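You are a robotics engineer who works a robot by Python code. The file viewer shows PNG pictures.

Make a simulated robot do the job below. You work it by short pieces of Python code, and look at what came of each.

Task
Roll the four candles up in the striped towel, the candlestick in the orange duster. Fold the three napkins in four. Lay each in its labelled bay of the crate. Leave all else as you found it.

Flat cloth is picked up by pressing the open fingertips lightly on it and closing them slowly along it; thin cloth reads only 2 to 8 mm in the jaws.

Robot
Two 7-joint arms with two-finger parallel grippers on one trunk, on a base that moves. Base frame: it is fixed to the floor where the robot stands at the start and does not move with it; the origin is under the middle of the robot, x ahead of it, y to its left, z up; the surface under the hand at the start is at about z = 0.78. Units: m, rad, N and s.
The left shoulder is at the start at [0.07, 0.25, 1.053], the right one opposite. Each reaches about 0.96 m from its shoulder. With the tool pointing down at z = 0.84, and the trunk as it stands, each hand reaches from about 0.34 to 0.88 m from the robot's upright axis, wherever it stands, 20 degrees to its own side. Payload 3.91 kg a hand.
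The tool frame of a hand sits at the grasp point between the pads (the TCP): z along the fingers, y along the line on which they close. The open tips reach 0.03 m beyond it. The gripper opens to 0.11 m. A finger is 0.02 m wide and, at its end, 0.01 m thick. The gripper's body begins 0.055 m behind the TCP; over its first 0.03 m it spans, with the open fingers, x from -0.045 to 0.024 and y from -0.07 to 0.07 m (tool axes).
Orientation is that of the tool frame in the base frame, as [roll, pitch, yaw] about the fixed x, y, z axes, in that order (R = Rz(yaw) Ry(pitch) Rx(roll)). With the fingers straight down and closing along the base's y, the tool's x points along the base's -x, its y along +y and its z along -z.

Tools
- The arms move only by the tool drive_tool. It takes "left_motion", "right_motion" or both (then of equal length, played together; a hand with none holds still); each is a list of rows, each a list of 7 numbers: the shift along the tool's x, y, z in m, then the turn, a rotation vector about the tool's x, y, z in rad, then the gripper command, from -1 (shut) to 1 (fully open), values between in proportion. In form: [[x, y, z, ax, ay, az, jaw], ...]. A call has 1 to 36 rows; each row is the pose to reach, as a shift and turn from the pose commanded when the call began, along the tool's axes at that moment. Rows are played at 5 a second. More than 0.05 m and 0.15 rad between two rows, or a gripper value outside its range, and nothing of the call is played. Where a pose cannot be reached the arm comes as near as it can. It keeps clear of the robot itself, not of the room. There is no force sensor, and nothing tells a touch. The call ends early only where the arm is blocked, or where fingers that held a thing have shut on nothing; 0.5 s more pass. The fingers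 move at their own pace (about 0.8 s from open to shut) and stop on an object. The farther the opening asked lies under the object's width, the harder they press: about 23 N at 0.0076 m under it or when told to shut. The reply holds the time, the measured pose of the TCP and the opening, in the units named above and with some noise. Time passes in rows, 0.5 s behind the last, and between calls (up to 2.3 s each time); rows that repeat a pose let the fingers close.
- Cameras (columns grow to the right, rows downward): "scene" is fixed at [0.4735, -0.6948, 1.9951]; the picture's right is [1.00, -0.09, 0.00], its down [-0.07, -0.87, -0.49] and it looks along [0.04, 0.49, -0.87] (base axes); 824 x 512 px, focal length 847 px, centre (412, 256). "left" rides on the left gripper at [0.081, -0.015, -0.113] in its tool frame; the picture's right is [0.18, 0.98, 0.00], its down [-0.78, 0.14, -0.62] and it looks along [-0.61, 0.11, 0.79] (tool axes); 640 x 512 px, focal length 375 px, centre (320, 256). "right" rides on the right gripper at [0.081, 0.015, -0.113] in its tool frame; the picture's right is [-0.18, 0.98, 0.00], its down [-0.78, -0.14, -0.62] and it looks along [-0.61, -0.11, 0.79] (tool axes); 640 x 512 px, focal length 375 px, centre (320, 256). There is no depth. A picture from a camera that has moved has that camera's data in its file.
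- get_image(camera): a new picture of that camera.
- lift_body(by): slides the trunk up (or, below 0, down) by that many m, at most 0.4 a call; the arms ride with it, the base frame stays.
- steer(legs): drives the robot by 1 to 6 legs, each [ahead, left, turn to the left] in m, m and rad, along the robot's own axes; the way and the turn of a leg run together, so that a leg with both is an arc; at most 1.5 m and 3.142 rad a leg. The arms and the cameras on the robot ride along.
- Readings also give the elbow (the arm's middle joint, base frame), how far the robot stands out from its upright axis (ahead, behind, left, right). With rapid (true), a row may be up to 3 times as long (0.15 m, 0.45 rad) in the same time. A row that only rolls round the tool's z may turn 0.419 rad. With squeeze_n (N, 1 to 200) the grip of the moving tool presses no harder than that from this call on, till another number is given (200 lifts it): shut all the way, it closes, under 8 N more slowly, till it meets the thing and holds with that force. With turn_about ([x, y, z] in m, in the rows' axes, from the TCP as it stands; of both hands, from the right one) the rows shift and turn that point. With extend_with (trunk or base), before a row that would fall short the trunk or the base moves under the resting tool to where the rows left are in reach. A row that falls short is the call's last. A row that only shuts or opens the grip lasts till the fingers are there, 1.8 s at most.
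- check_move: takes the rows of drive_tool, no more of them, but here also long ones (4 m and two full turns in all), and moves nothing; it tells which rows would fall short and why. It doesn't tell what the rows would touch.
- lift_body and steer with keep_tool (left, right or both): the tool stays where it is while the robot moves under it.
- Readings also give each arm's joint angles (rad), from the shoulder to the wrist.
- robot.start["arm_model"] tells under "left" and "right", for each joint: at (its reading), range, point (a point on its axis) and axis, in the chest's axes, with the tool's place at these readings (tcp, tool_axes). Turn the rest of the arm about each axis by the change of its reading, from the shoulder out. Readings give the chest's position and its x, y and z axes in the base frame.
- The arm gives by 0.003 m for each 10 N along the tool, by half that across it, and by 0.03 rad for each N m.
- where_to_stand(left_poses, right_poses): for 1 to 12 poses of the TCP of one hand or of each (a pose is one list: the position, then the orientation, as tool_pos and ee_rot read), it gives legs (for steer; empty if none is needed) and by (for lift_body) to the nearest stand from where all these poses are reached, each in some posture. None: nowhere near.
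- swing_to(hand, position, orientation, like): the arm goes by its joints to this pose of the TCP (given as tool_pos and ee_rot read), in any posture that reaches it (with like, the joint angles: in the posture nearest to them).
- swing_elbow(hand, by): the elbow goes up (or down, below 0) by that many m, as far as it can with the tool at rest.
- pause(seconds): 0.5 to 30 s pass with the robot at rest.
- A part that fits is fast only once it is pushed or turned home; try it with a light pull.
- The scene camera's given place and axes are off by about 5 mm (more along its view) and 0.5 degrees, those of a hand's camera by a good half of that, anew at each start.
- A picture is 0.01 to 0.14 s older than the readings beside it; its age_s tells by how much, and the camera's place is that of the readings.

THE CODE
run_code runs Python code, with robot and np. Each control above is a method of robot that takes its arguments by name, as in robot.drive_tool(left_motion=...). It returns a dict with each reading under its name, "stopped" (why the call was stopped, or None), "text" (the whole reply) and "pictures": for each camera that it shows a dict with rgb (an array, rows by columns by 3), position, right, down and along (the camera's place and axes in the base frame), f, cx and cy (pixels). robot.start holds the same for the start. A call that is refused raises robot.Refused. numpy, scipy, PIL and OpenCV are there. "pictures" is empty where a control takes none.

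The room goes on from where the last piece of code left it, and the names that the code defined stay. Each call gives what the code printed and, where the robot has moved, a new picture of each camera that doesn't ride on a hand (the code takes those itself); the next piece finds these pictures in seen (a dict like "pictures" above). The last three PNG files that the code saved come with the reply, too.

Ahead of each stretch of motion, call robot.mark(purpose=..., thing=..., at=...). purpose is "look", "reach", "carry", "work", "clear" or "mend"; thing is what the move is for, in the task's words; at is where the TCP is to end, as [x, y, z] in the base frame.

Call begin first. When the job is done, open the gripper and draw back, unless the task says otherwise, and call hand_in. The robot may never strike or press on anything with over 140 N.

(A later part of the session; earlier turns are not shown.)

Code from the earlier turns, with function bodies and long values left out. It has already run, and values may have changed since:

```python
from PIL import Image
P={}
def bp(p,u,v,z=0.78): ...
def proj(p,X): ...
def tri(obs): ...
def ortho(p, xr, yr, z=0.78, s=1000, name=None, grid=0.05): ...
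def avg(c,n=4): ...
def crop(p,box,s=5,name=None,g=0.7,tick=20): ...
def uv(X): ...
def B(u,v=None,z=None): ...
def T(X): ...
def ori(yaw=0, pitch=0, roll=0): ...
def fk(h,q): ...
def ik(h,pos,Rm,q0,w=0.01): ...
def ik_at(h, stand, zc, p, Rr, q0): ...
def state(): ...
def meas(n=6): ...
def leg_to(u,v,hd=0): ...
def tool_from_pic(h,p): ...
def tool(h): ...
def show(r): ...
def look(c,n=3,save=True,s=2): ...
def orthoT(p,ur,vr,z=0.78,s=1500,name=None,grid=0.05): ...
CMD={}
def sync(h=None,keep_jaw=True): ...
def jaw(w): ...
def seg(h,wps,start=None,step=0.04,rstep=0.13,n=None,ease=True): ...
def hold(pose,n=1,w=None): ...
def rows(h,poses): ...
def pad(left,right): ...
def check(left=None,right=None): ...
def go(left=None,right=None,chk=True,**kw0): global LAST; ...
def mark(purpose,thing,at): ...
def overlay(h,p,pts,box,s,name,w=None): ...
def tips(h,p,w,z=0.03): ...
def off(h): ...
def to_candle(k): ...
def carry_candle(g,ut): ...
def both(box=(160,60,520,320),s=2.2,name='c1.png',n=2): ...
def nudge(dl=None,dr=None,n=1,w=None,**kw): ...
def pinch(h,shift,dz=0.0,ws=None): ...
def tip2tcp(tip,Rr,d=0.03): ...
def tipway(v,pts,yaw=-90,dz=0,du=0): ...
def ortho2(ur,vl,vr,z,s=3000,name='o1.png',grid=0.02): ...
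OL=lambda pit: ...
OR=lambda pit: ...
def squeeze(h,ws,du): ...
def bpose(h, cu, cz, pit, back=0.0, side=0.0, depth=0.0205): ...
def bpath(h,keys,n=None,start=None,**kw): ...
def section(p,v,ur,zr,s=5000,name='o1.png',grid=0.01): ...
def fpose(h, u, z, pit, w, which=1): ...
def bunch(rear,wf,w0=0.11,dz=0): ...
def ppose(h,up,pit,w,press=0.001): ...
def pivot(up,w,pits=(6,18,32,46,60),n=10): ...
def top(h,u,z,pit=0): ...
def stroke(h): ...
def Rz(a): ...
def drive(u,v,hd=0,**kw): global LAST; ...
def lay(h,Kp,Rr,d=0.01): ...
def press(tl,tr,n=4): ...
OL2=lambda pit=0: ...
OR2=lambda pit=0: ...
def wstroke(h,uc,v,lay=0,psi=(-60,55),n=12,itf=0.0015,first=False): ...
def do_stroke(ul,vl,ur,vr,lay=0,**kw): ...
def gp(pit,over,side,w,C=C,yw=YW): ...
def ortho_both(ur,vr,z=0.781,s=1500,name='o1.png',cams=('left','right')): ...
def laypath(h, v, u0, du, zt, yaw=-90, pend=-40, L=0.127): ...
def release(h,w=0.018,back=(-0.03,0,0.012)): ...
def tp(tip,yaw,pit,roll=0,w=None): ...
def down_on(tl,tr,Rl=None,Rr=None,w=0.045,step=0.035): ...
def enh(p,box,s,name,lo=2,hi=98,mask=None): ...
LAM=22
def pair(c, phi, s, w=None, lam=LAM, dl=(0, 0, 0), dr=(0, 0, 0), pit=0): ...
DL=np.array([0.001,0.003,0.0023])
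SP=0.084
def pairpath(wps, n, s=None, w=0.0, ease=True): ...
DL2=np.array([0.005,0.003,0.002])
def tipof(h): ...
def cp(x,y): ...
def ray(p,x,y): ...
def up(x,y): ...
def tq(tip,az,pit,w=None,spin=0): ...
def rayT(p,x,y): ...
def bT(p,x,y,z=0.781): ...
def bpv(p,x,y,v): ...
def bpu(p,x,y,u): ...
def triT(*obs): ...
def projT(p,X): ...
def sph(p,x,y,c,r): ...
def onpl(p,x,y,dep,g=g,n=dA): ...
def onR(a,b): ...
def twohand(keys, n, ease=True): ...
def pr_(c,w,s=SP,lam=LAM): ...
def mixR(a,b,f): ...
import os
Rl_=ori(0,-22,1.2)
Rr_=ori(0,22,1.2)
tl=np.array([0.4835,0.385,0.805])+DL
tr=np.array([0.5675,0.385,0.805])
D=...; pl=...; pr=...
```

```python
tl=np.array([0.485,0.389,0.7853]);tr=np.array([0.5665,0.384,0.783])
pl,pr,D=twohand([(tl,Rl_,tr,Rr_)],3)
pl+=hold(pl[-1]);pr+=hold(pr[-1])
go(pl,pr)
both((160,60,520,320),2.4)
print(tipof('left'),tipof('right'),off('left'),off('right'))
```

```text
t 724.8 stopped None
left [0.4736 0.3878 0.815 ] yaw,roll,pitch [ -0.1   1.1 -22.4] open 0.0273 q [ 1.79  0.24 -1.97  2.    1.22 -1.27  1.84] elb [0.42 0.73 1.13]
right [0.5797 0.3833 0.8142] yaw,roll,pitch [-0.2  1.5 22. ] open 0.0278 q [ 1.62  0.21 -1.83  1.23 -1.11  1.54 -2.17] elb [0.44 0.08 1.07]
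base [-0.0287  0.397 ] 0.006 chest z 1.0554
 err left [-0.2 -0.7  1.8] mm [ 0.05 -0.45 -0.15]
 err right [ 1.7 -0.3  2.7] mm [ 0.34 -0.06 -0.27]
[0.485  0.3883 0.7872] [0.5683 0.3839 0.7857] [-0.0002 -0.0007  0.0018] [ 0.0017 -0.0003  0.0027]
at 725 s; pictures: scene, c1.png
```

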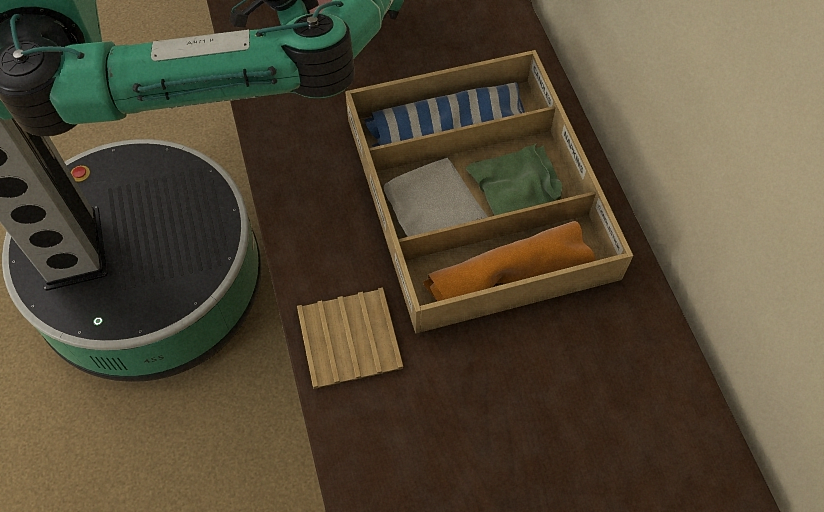

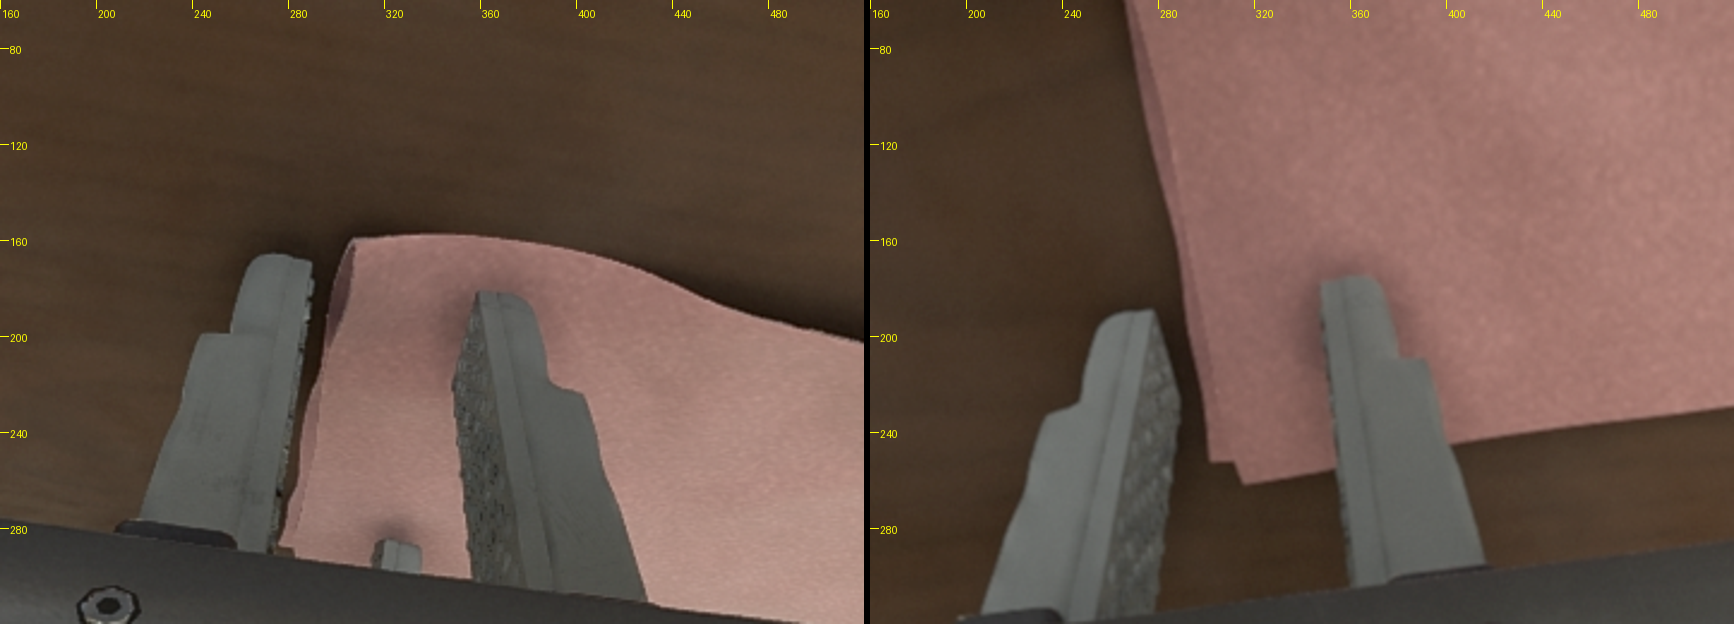

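```python
mark('work','pink napkin',[0.5255,0.395,0.81])
ws=[0.022,0.016,0.012,0,0,0]
el=off('left')[2];er=off('right')[2]
go(pinch('left',[0,0.0105,0],dz=el-0.0022,ws=ws),pinch('right',[0,0.0105,0],dz=er-0.0022,ws=ws))
both((160,60,520,320),2.4)
print(tipof('left'),tipof('right'))
```

```text
t 726.1 stopped None
left [0.475  0.3971 0.815 ] yaw,roll,pitch [ -0.    0.7 -22.5] open 0.0023 q [ 1.8   0.26 -1.98  2.02  1.22 -1.25  1.84] elb [0.42 0.74 1.14]
right [0.579  0.3917 0.8145] yaw,roll,pitch [-0.2  1.4 21.9] open 0.0017 q [ 1.62  0.19 -1.82  1.22 -1.11  1.54 -2.16] elb [0.44 0.09 1.07]
base [-0.0287  0.3969] 0.006 chest z 1.0557
 err left [ 1.  -0.8  2.6] mm [-0.34 -0.49 -0.26]
 err right [ 1.3 -1.2  2.8] mm [ 0.23 -0.15 -0.18]
[0.4862 0.3973 0.7876] [0.5679 0.3923 0.7863]
at 726 s; pictures: scene, c1.png
```

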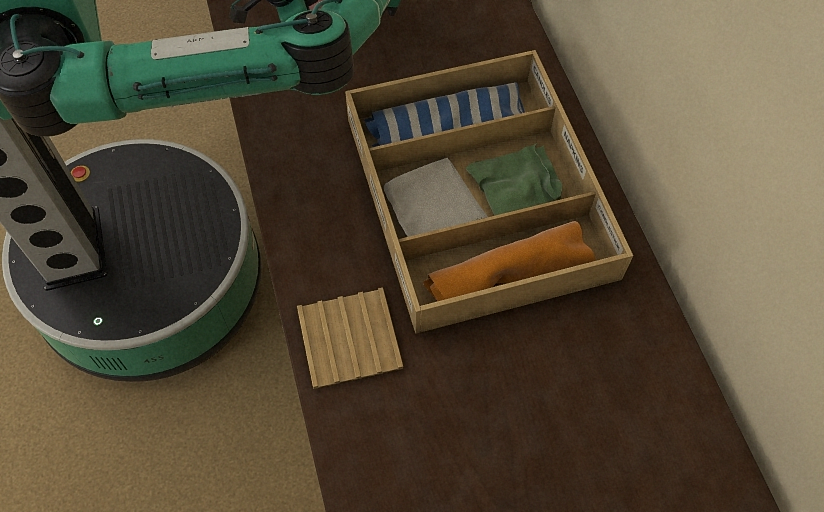

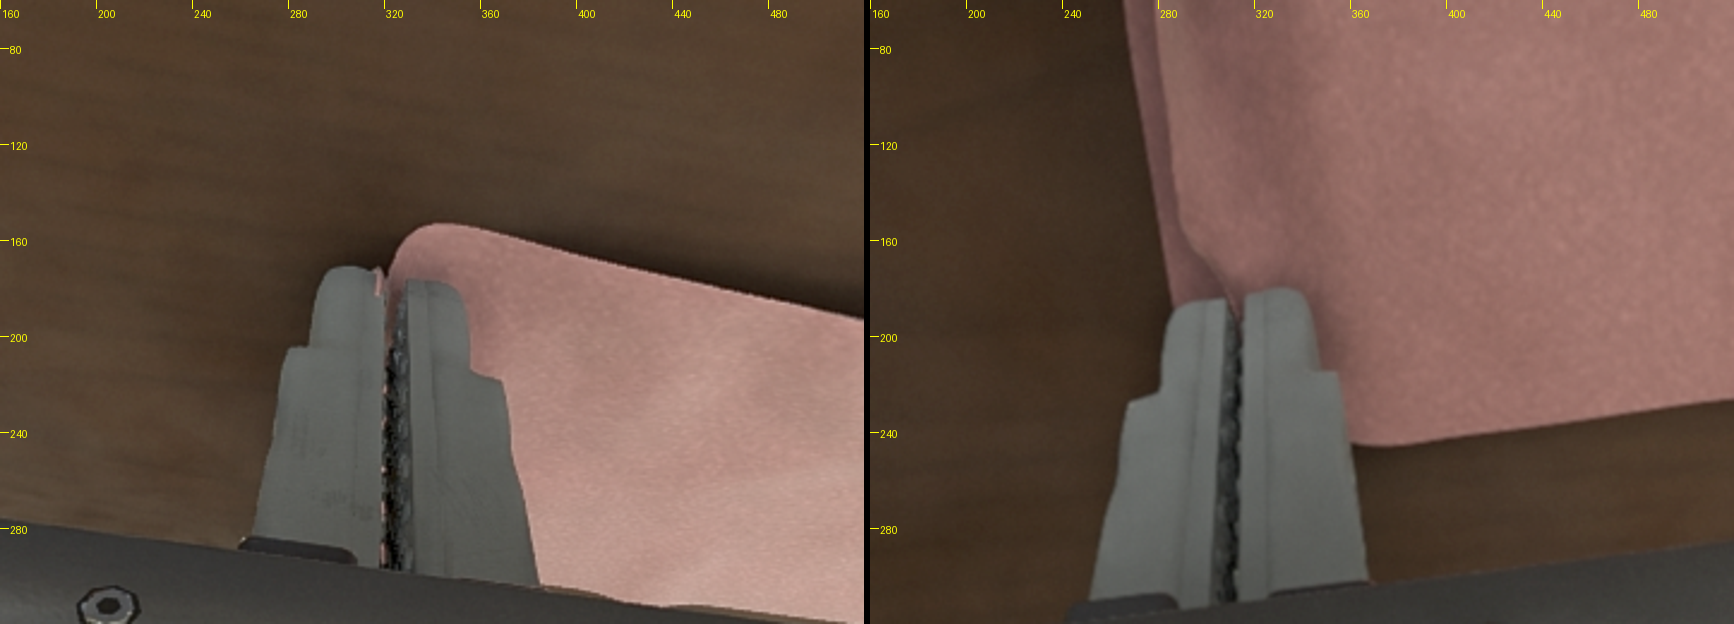

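```python
c0=np.array([0.5255,0.394,0.7835])
pl,pr=pairpath([(c0,0,DL),(c0+[0,0.006,0.035],0,DL)],3,s=0.082)
go(pl,pr)
both((120,20,520,320),2.2)
```

```text
t 727.3 stopped None
left [0.4744 0.4029 0.8483] yaw,roll,pitch [  0.1   0.1 -22.1] open 0.0017 q [ 1.85  0.3  -1.93  2.05  1.28 -1.27  1.8 ] elb [0.41 0.75 1.16]
right [0.5788 0.4    0.8468] yaw,roll,pitch [-0.1  0.1 21.7] open 0.0017 q [ 1.66  0.18 -1.8   1.22 -1.09  1.6  -2.14] elb [0.44 0.1  1.09]
base [-0.0287  0.397 ] 0.006 chest z 1.0558
 err left [ 0.  -0.2 -0.1] mm [ 0.08 -0.1   0.16]
 err right [ 0.9 -0.1 -0. ] mm [ 0.22 -0.32 -0.08]
at 727 s; pictures: scene, c1.png
```

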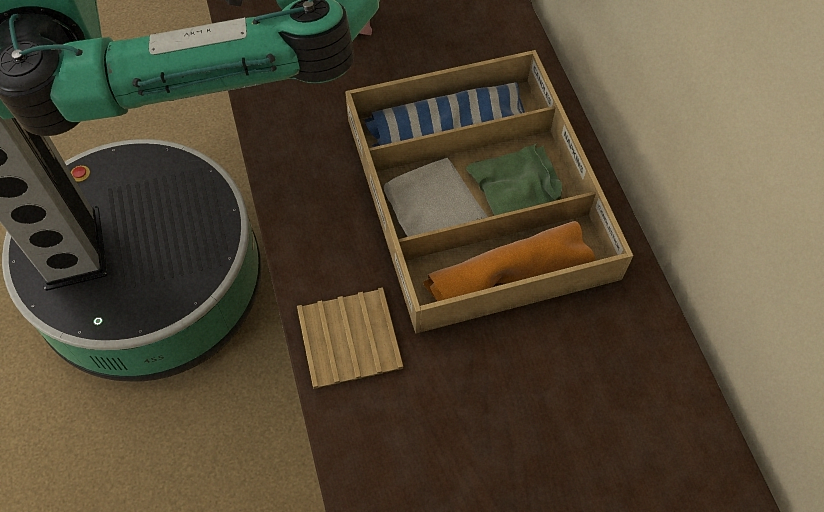

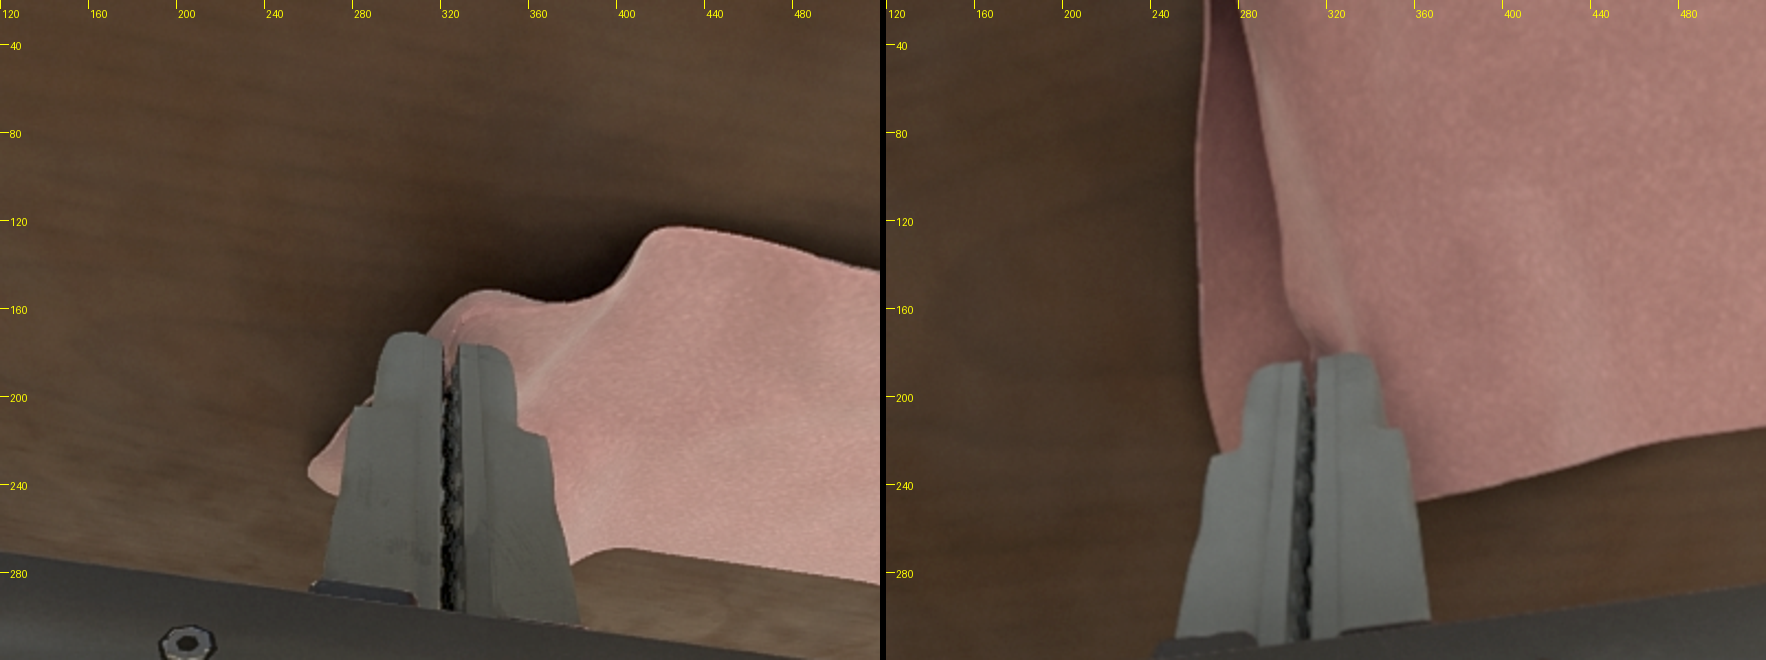

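```python
a=crop(look('left',4,False),(240,110,440,300),4.5,g=0.8,tick=20);b=crop(look('right',4,False),(200,0,400,260),3.3,g=0.8,tick=20)
I=Image.new('RGB',(a.width+b.width+6,max(a.height,b.height)));I.paste(a,(0,0));I.paste(b,(a.width+6,0));I.save('c1.png')
ortho_both((0.43,0.63),(0.33,0.68),0.782,2400,'o1.png');os.remove('_t.png')
```

```text
at 727 s; pictures: c1.png, o1.png
```

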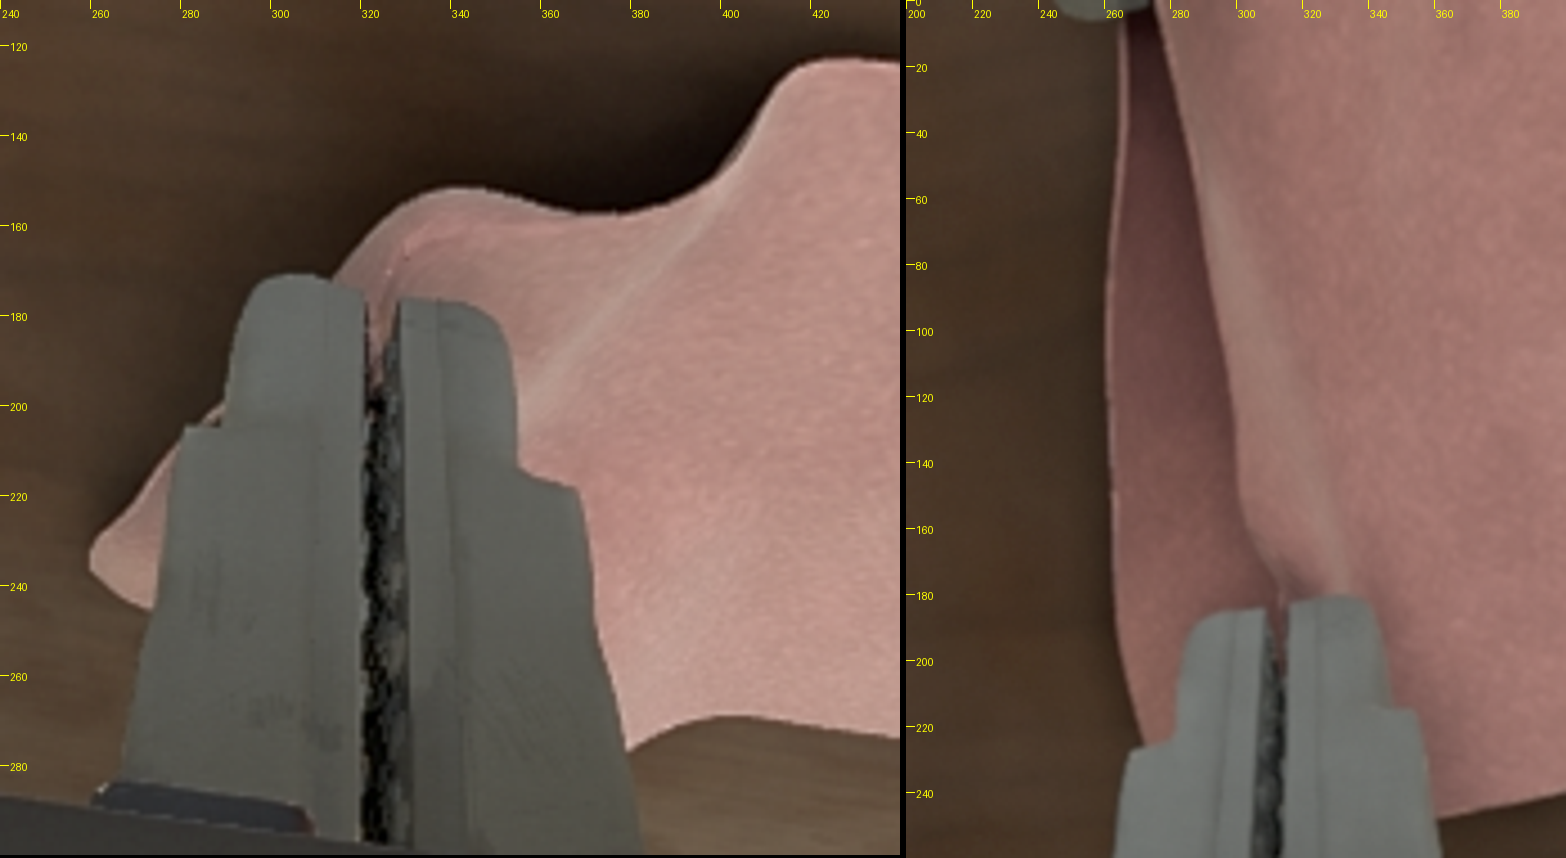

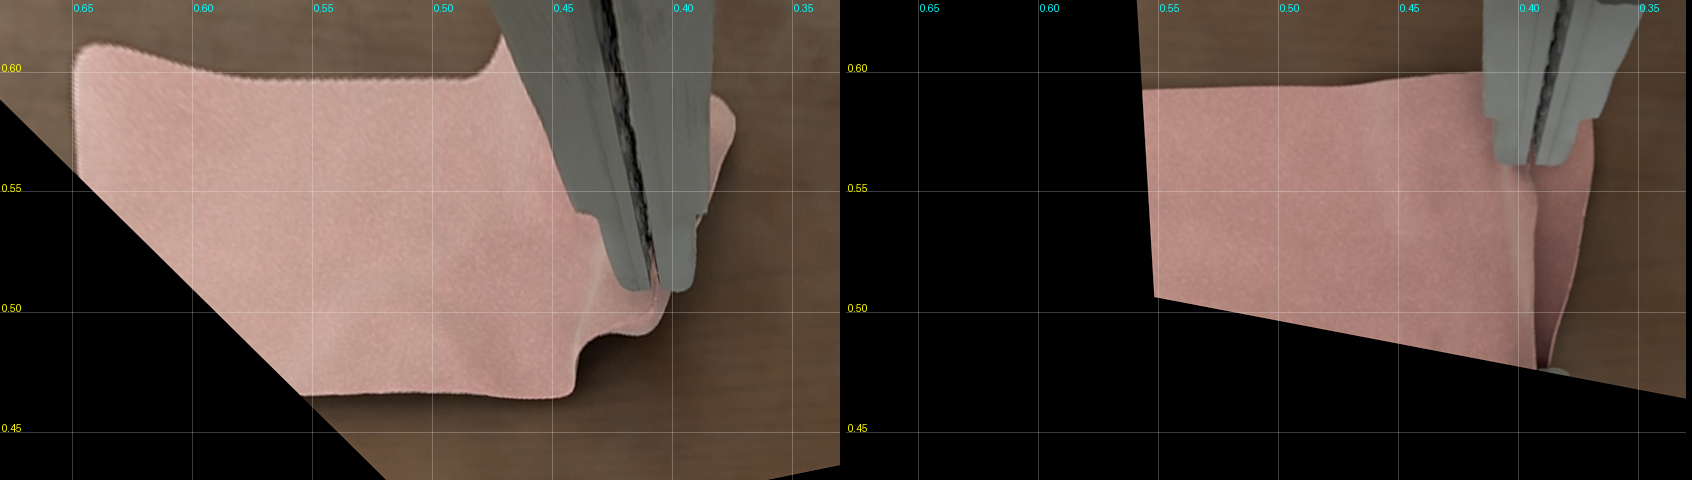

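```python
mark('mend','pink napkin',[0.5255,0.384,0.82])
Rl4=ori(0,-22,4.2);Rr4=ori(0,22,4.2)
def two(tl,tr,Rl,Rr,w): return [tip2tcp(tl,Rl),Rl,w],[tip2tcp(tr,Rr),Rr,w]
bl=np.array([0.485,0.389,0.7853]);br=np.array([0.5665,0.384,0.783])
seq=[(0.012,0.026,0.0,0.5),(0.008,0.012,0.0,1.2),(0.006,0.006,0.0,2),(0.004,0.006,0.012,3),(0.001,0.007,0.022,3.6),(-0.001,0.009,0.030,4.2),(-0.001,0.012,0.030,4.2)]
pl=[];pr=[]
for dv,dz,w,ro in seq:
    a,b=two(bl+[0,dv,dz],br+[0,dv,dz],ori(0,-22,ro),ori(0,22,ro),w);pl.append(a);pr.append(b)
go(pl,pr)
both((160,60,520,320),2.4)
ortho_both((0.43,0.63),(0.33,0.48),0.782,3000,'o1.png');os.remove('_t.png')
print(tipof('left'),tipof('right'))
```

```text
t 729.2 stopped None
left [0.4736 0.3852 0.8245] yaw,roll,pitch [  0.1   4.3 -22.2] open 0.0302 q [ 1.82  0.2  -1.96  1.98  1.28 -1.32  1.85] elb [0.42 0.71 1.15]
right [0.5786 0.3803 0.8233] yaw,roll,pitch [-0.3  4.1 21.8] open 0.0302 q [ 1.63  0.25 -1.81  1.27 -1.09  1.52 -2.16] elb [0.43 0.07 1.07]
base [-0.0287  0.397 ] 0.006 chest z 1.0554
 err left [-0.4 -0.6 -0.6] mm [ 0.19 -0.25  0.14]
 err right [ 0.8 -0.6 -0.1] mm [-0.03 -0.19 -0.21]
[0.4847 0.3875 0.7968] [0.5674 0.3824 0.7949]
at 729 s; pictures: scene, c1.png, o1.png
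```

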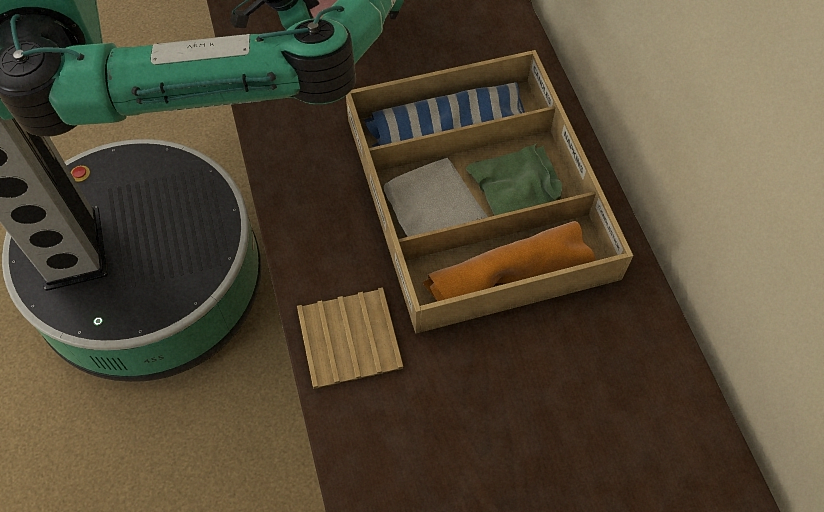

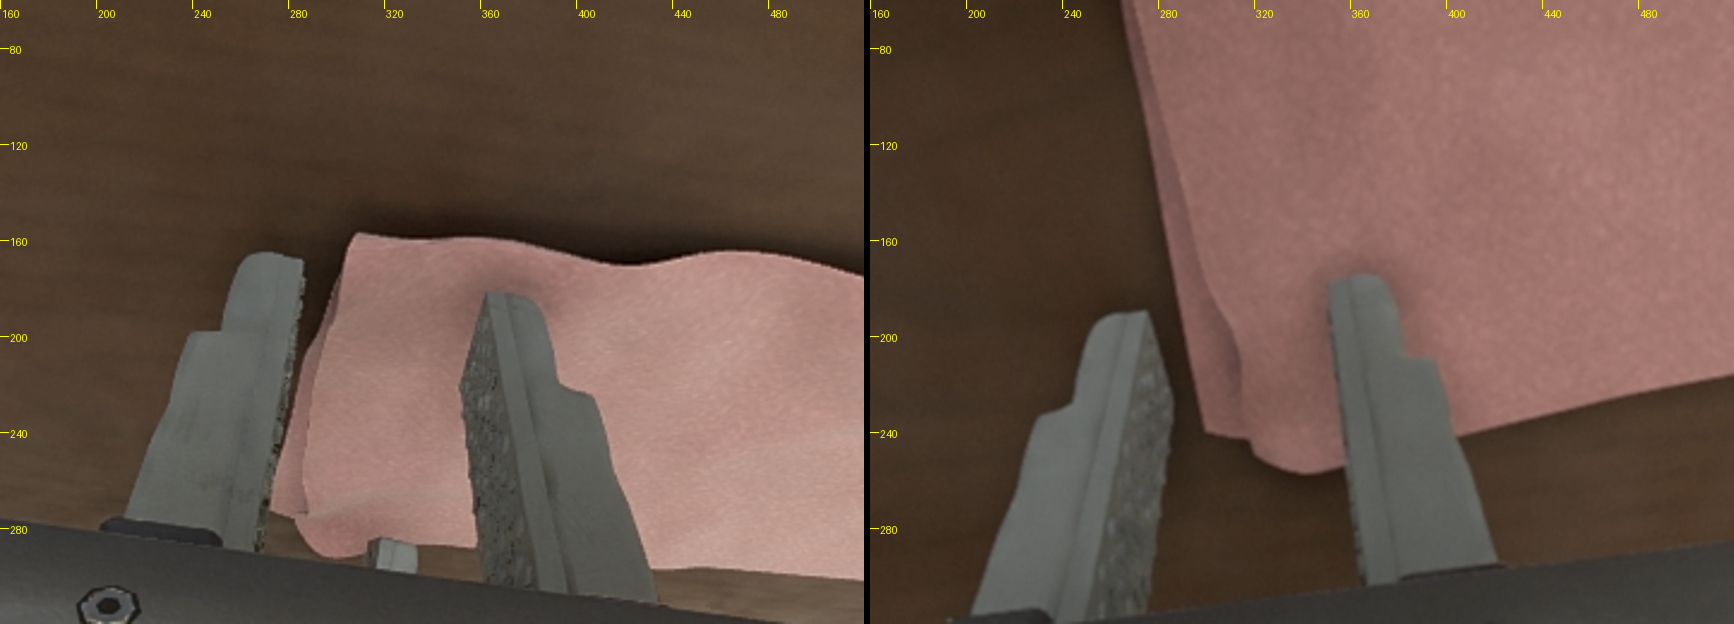

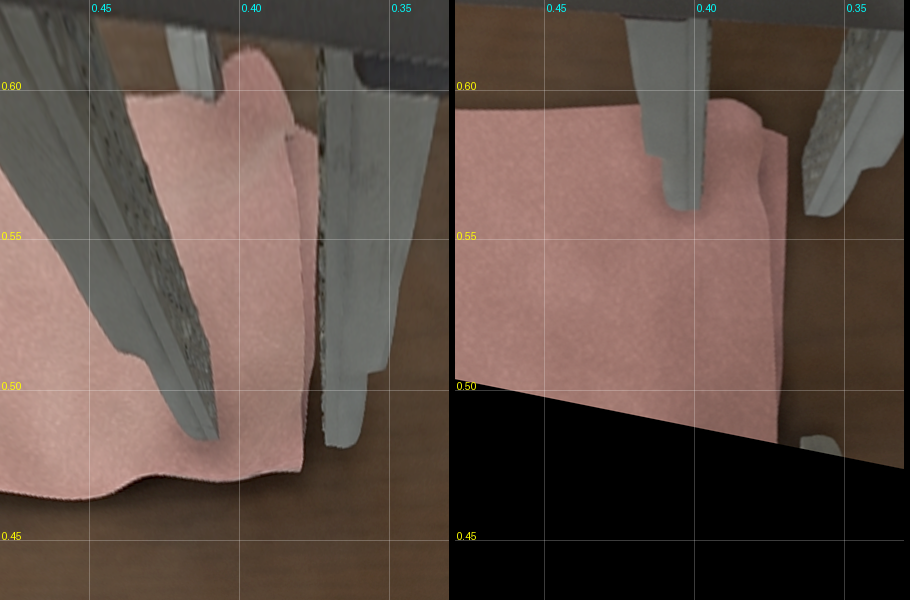

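```python
tl=np.array([0.486,0.389,0.7845]);tr=np.array([0.5665,0.3825,0.782])
pl,pr,D=twohand([(tl,Rl4,tr,Rr4)],2)
pl+=hold(pl[-1]);pr+=hold(pr[-1])
go(pl,pr)
both((220,120,440,300),4)
for i in range(3):
    for h in ['left','right']:
        p,Rr=tool(h);print(h,tipof(h),off(h),np.degrees(T((Rr*CMD[h][1].inv()).as_rotvec())).round(2))
```

```text
t 729.9 stopped None
left [0.4747 0.3862 0.8146] yaw,roll,pitch [  0.2   4.1 -22.5] open 0.0299 q [ 1.8   0.2  -1.98  1.98  1.25 -1.31  1.86] elb [0.42 0.71 1.14]
right [0.5787 0.3807 0.8141] yaw,roll,pitch [-0.3  4.1 21.7] open 0.0299 q [ 1.61  0.24 -1.82  1.26 -1.1   1.51 -2.17] elb [0.43 0.07 1.07]
base [-0.0287  0.397 ] 0.006 chest z 1.0558
 err left [-0.3 -0.6  2.7] mm [-0.06 -0.51  0.16]
 err right [1.2 0.3 4. ] mm [-0.08 -0.27 -0.15]
left [0.486  0.3884 0.7873] [-0.0003 -0.0006  0.0027] [-0.06 -0.51  0.16]
right [0.5678 0.3828 0.7859] [0.0012 0.0003 0.004 ] [-0.08 -0.27 -0.15]
left [0.486  0.3884 0.7873] [-0.0003 -0.0006  0.0027] [-0.06 -0.51  0.16]
right [0.5678 0.3828 0.7859] [0.0012 0.0003 0.004 ] [-0.08 -0.27 -0.15]
left [0.486  0.3884 0.7873] [-0.0003 -0.0006  0.0027] [-0.06 -0.51  0.16]
right [0.5678 0.3828 0.7859] [0.0012 0.0003 0.004 ] [-0.08 -0.27 -0.15]
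at 730 s; pictures: scene, c1.png
```

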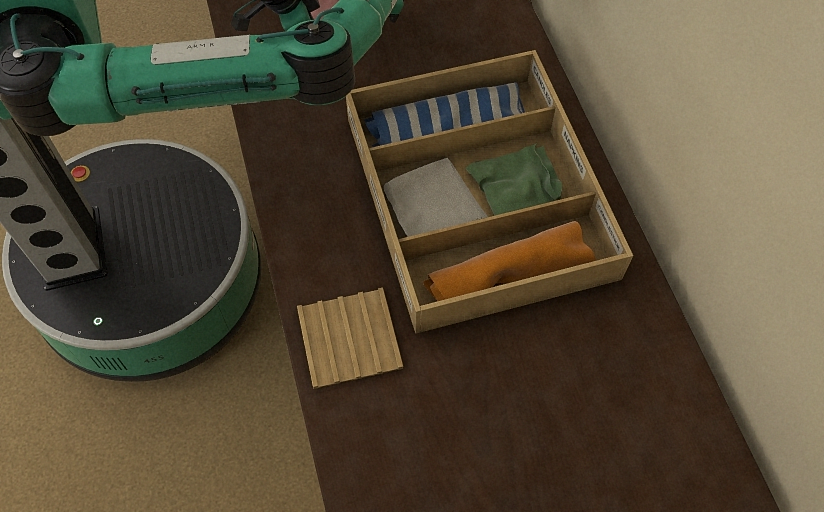

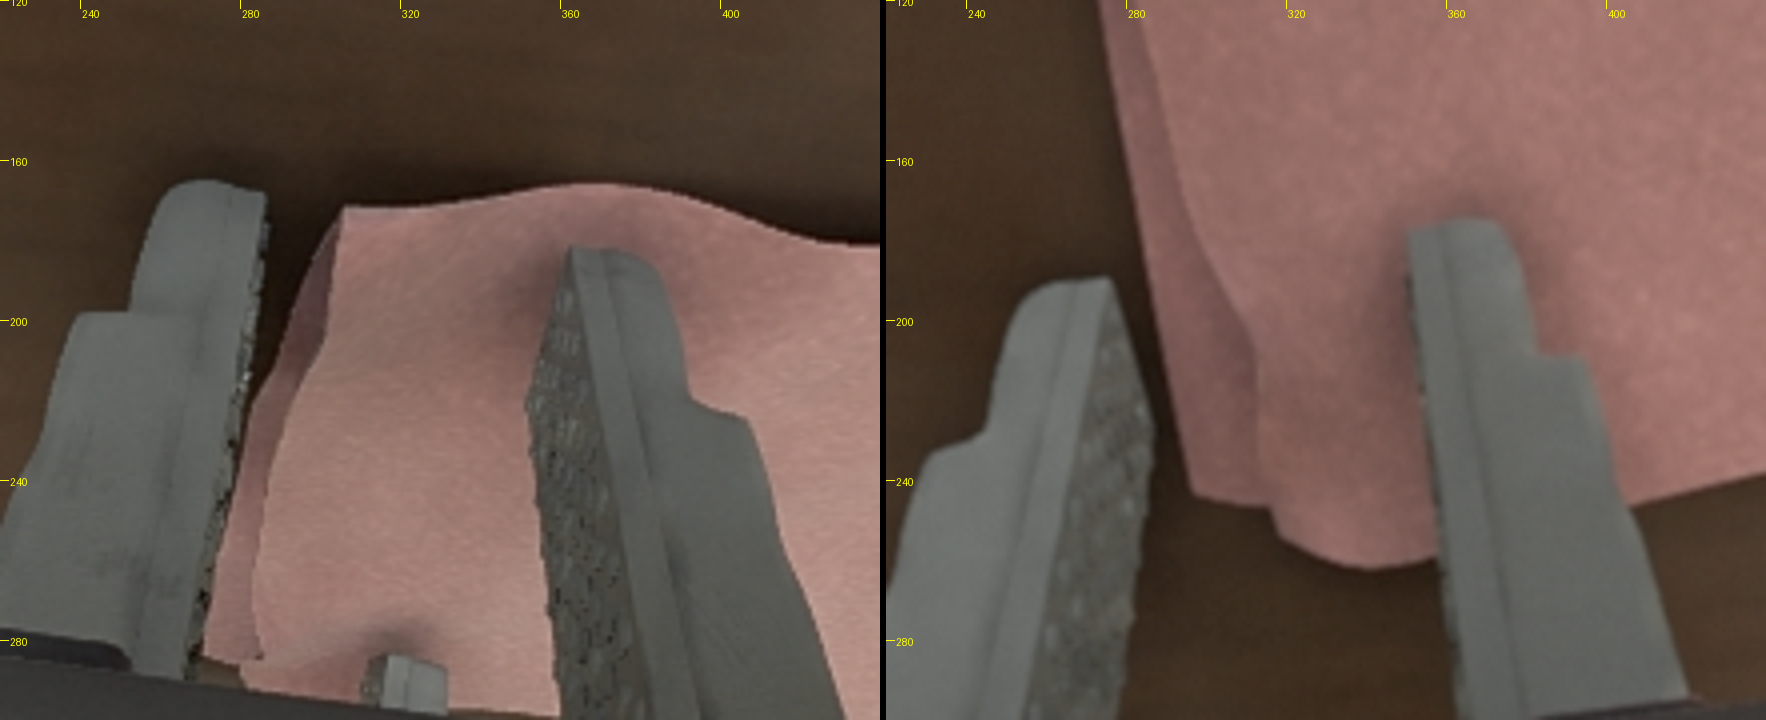

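```python
tl=np.array([0.486,0.389,0.7843]);tr=np.array([0.5665,0.3825,0.7829])
pl=[];pr=[]
for w,ro in [(0.026,3.3),(0.022,3.7),(0.017,4.4),(0.013,5.2),(0,6),(0,6),(0,6)]:
    f=(0.030-max(w,0.003))/0.027
    a,b=two(tl+[0,0.0115*f,0],tr+[0,0.0115*f,0],ori(0,-22,ro),ori(0,22,ro),w);pl.append(a);pr.append(b)
go(pl,pr)
both((220,120,440,300),4)
print(tipof('left'),tipof('right'))
```

```text
t 731.4 stopped None
left [0.475  0.3954 0.8146] yaw,roll,pitch [ -0.    5.8 -22.3] open 0.002 q [ 1.81  0.21 -1.98  1.98  1.26 -1.33  1.85] elb [0.42 0.71 1.14]
right [0.5796 0.3898 0.8143] yaw,roll,pitch [-0.2  5.8 21.9] open 0.0046 q [ 1.6   0.23 -1.8   1.25 -1.09  1.5  -2.16] elb [0.44 0.07 1.06]
base [-0.0287  0.397 ] 0.006 chest z 1.0554
 err left [ 0.1 -2.2  2.8] mm [-0.05 -0.3  -0.11]
 err right [ 1.9 -1.1  3.2] mm [-0.16 -0.16 -0.  ]
[0.4863 0.3983 0.7872] [0.5685 0.3928 0.7861]
at 731 s; pictures: scene, c1.png
```

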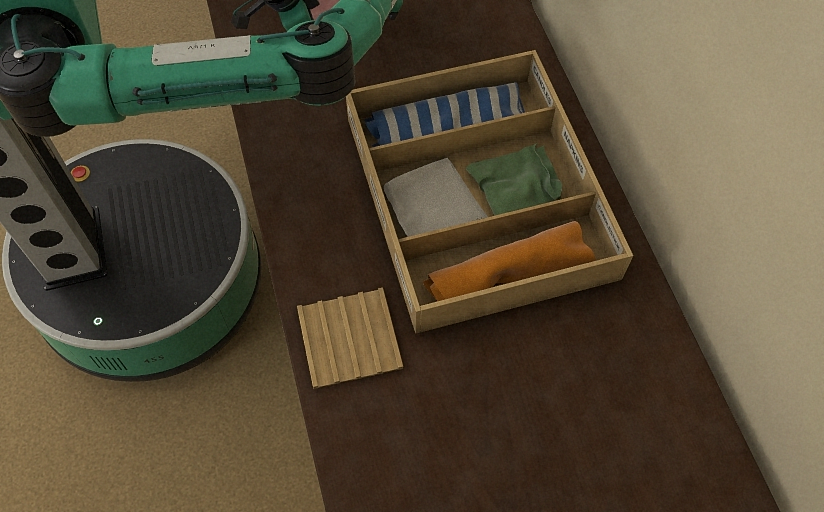

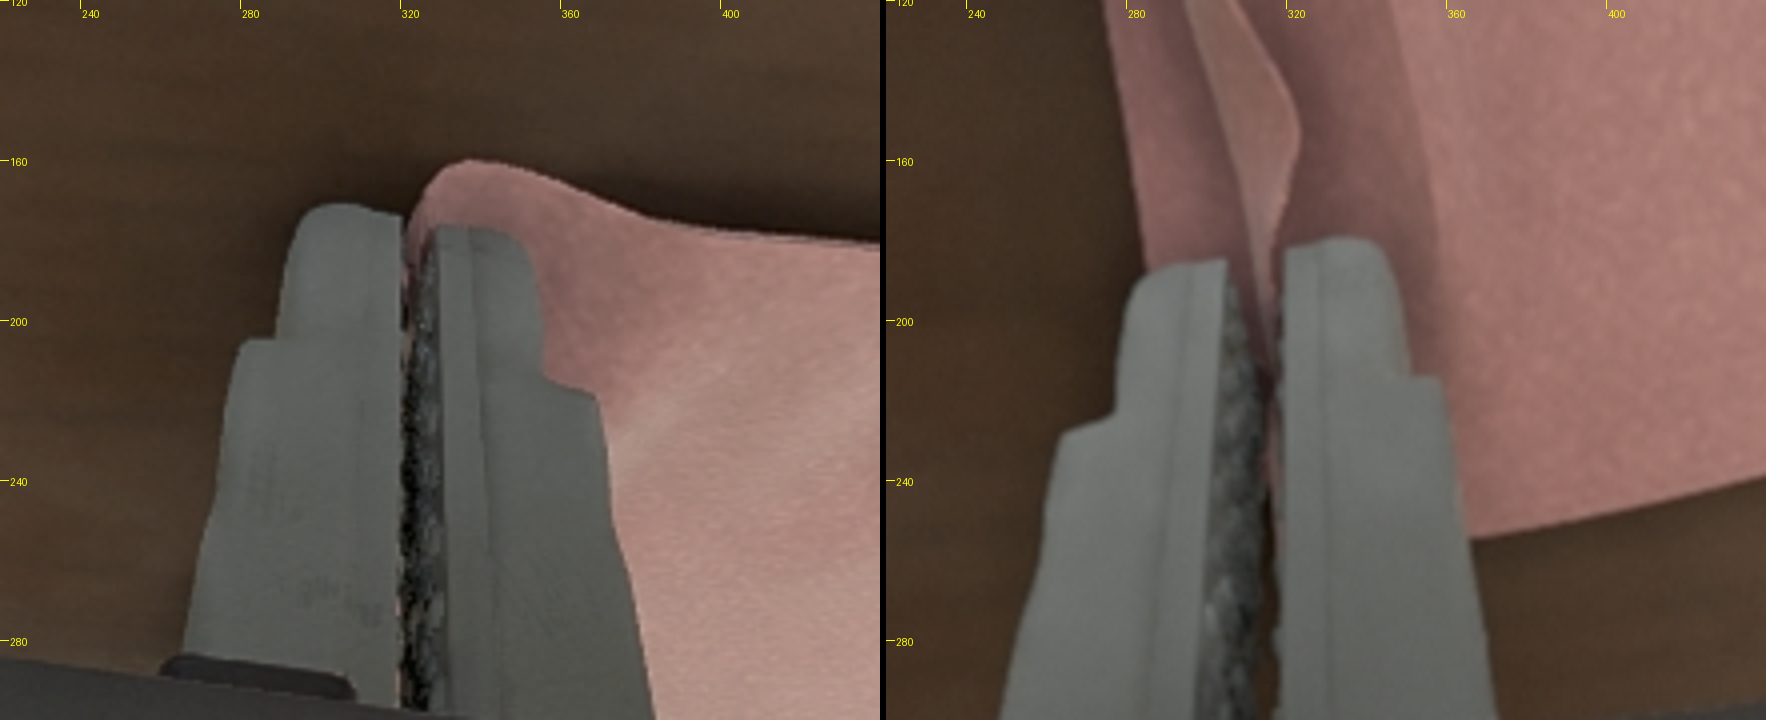

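```python
c0=np.array([0.5255,0.395,0.7835])
pl,pr=pairpath([(c0,0,DL),(c0+[0,0.006,0.035],0,DL)],3,s=0.082)
go(pl,pr)
both((180,20,480,320),2.8)
```

```text
t 732.5 stopped None
left [0.4745 0.4042 0.8487] yaw,roll,pitch [  0.1   0.  -22. ] open 0.002 q [ 1.86  0.3  -1.94  2.05  1.29 -1.27  1.8 ] elb [0.41 0.75 1.16]
right [0.5789 0.4007 0.847 ] yaw,roll,pitch [-0.2  0.1 22. ] open 0.0017 q [ 1.66  0.17 -1.81  1.21 -1.09  1.6  -2.14] elb [0.44 0.1  1.09]
base [-0.0287  0.397 ] 0.006 chest z 1.0546
 err left [-0.2  0.   0.1] mm [0.16 0.   0.11]
 err right [ 1.3 -0.6 -0.3] mm [ 0.09 -0.04 -0.14]
at 735 s; pictures: scene, c1.png
```

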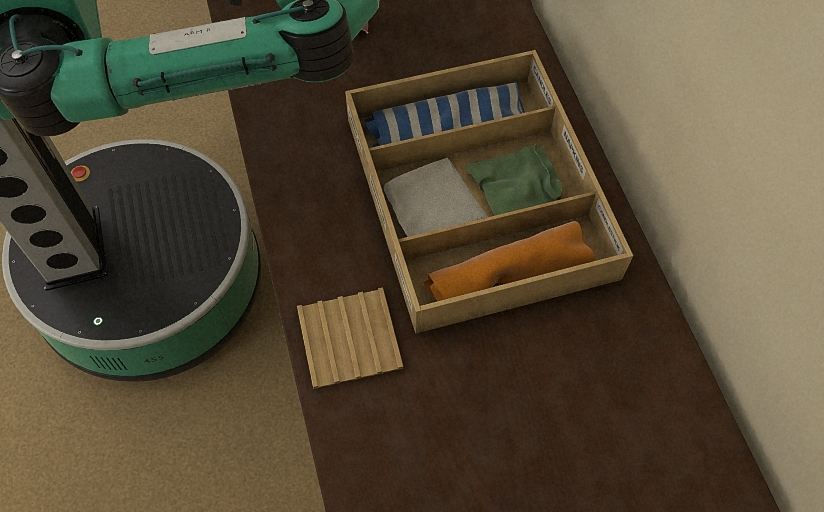

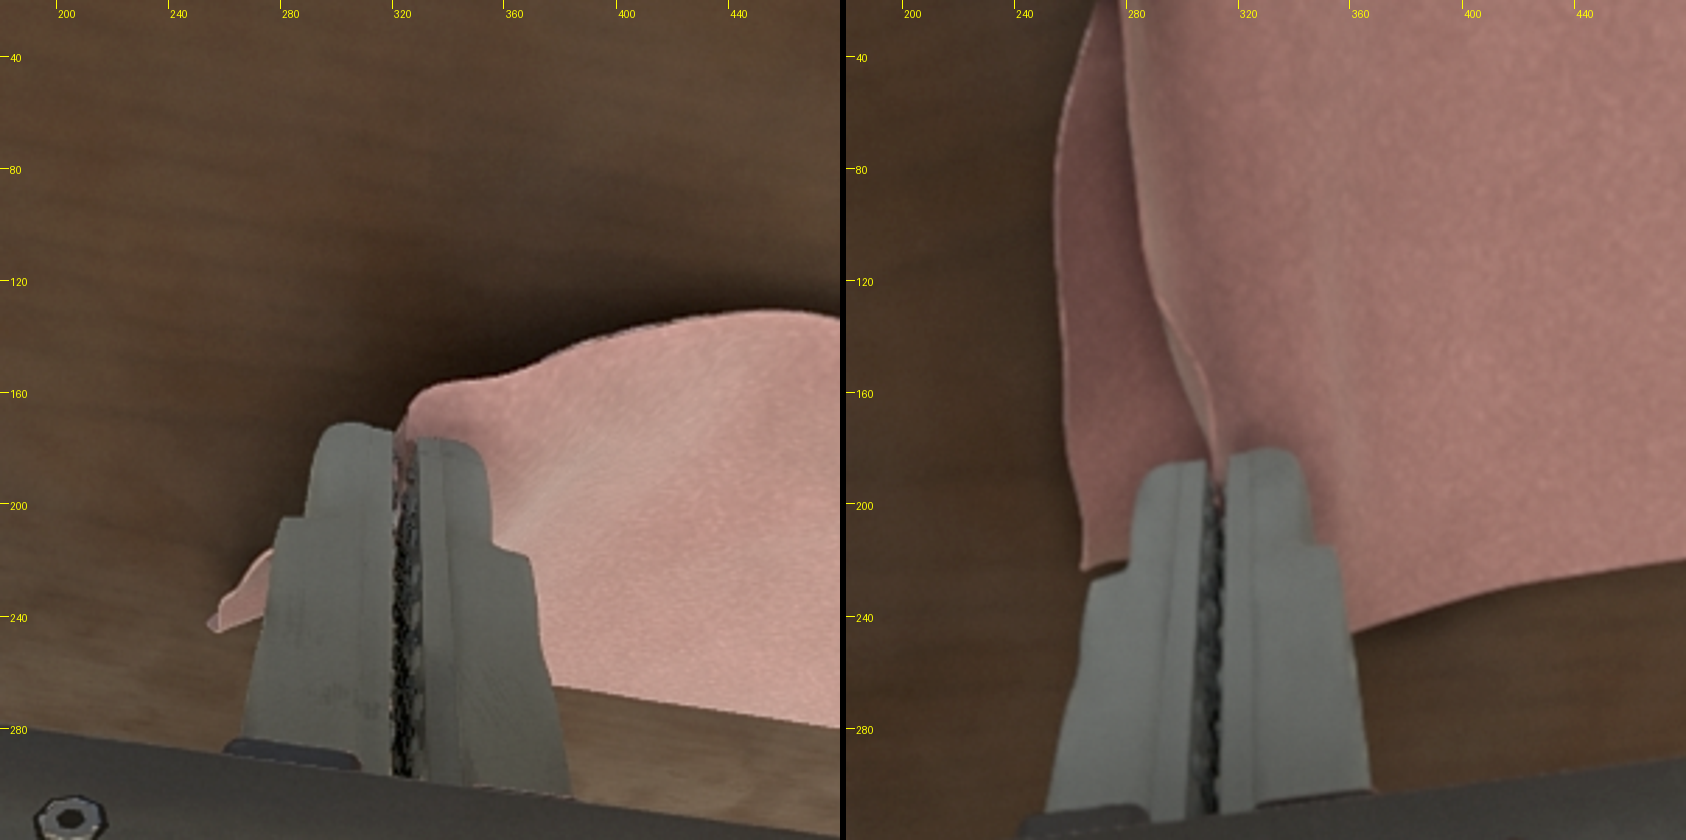

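```python
a=crop(look('left',4,False),(240,190,300,260),12,g=0.8,tick=10);b=crop(look('right',4,False),(230,0,350,240),3.5,g=0.8,tick=20)
I=Image.new('RGB',(a.width+b.width+6,max(a.height,b.height)));I.paste(a,(0,0));I.paste(b,(a.width+6,0));I.save('c1.png')
for q in [(254,242.5),(258,245.5),(258,234)]:
    print(q,triT((P['left'],*q),(P['right'],264.5,224)))
for z in [0.781,0.79,0.80]:
    print(z,bT(P['right'],264.5,224,z),bT(P['left'],254,242.5,z),bT(P['left'],258,245.5,z))
p=look('scene',4,False);crop(p,(330,0,400,50),14,'s1.png',g=0.8,tick=10)
```

```text
(254, 242.5) (array([0.5772, 0.37  , 0.7901]), [0.002188724189116291, 0.002188724189116112])
(258, 245.5) (array([0.5766, 0.3719, 0.7928]), [0.003379895836597816, 0.0033798958365977775])
(258, 234) (array([0.5781, 0.3699, 0.7829]), [0.003898848179881455, 0.0038988481798815163])
0.781 [0.579  0.3655 0.781 ] [0.5912 0.371  0.781 ] [0.5946 0.374  0.781 ]
0.79 [0.5775 0.3677 0.79  ] [0.5763 0.3721 0.79  ] [0.5795 0.3749 0.79  ]
0.8 [0.5759 0.3702 0.8   ] [0.5597 0.3734 0.8   ] [0.5627 0.376  0.8   ]
at 735 s; pictures: c1.png, s1.png
```

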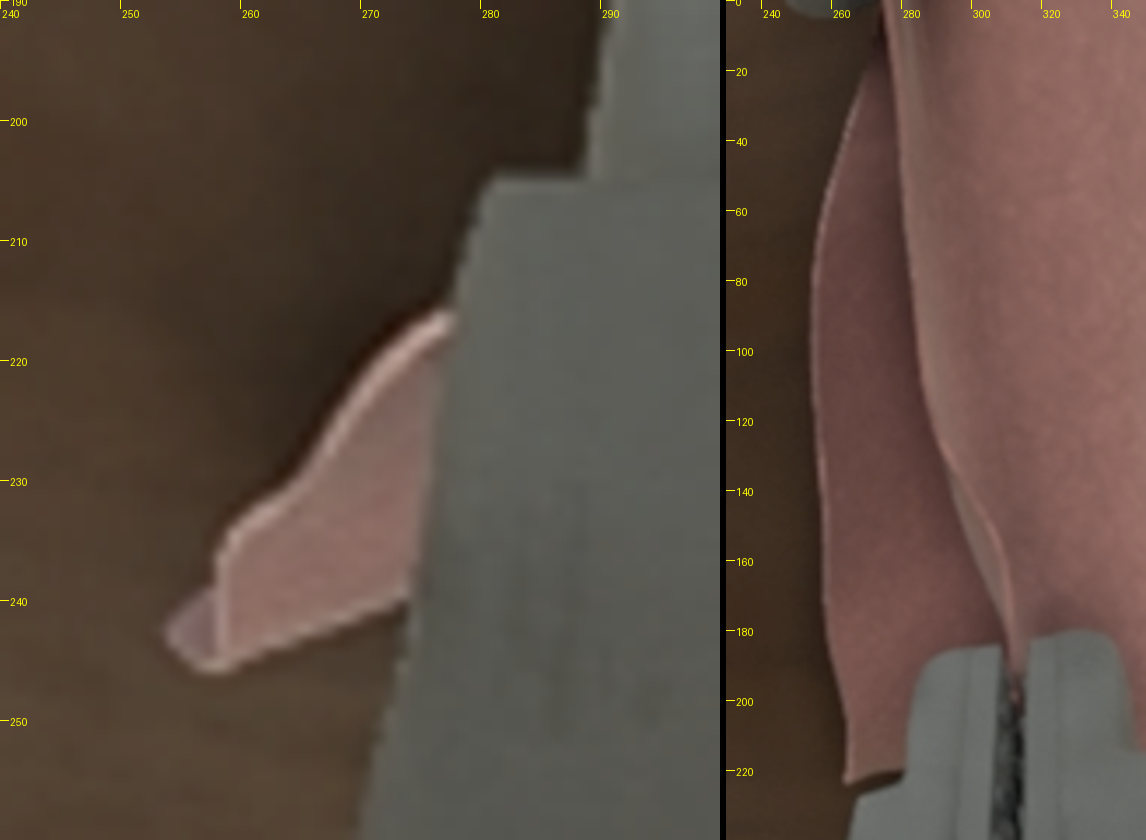

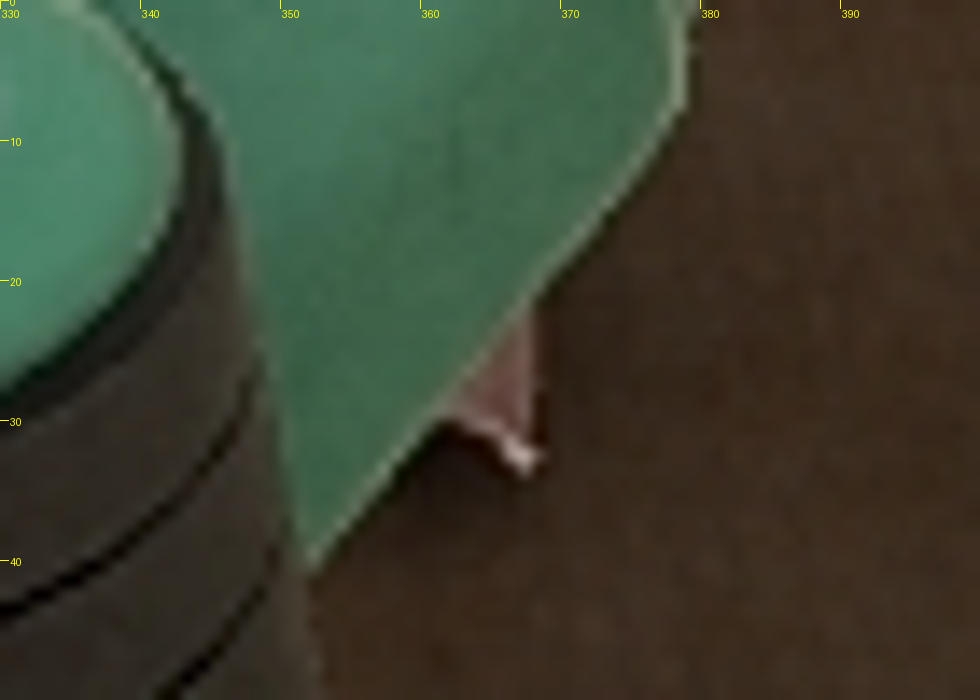

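```python
pr=[]
for tip,lam,ro,w in [((0.566,0.397,0.810),21,1,0.0),((0.565,0.391,0.803),20,1.5,0.006),((0.564,0.385,0.803),19,2,0.020),((0.563,0.380,0.803),18,2.5,0.034),((0.563,0.378,0.803),18,2.5,0.040)]:
    R_=ori(0,lam,ro);pr.append([tip2tcp(tip,R_),R_,w])
tl=T(B(CMD['left'][0])+CMD['left'][1].apply([0,0,0.03]));print(tl)
pl=[]
for i,lam in enumerate([23,24,25,26,26]):
    R_=ori(0,-lam,0);pl.append([tip2tcp(tl+np.array([0,-0.004,-0.005])*min(1,(i+1)/3),R_),R_,0])
go(pl,pr)
both((180,20,480,320),2.8)
ortho_both((0.43,0.63),(0.33,0.48),0.785,3000,'o1.png');os.remove('_t.png')
```

```text
[0.4855 0.404  0.8208]
t 736.9 stopped None
left [0.4728 0.3995 0.8423] yaw,roll,pitch [  0.2   0.2 -25.9] open 0.002 q [ 1.85  0.28 -1.96  2.07  1.2  -1.28  1.88] elb [0.41 0.74 1.16]
right [0.5738 0.3762 0.8318] yaw,roll,pitch [-0.   2.6 18. ] open 0.0403 q [ 1.67  0.27 -1.83  1.34 -1.13  1.48 -2.12] elb [0.43 0.06 1.09]
base [-0.0287  0.397 ] 0.006 chest z 1.0554
 err left [-0.1 -0.6 -0.3] mm [0.2  0.11 0.17]
 err right [ 1.5 -0.6 -0.2] mm [ 0.19 -0.05  0.02]
at 737 s; pictures: scene, c1.png, o1.png
```

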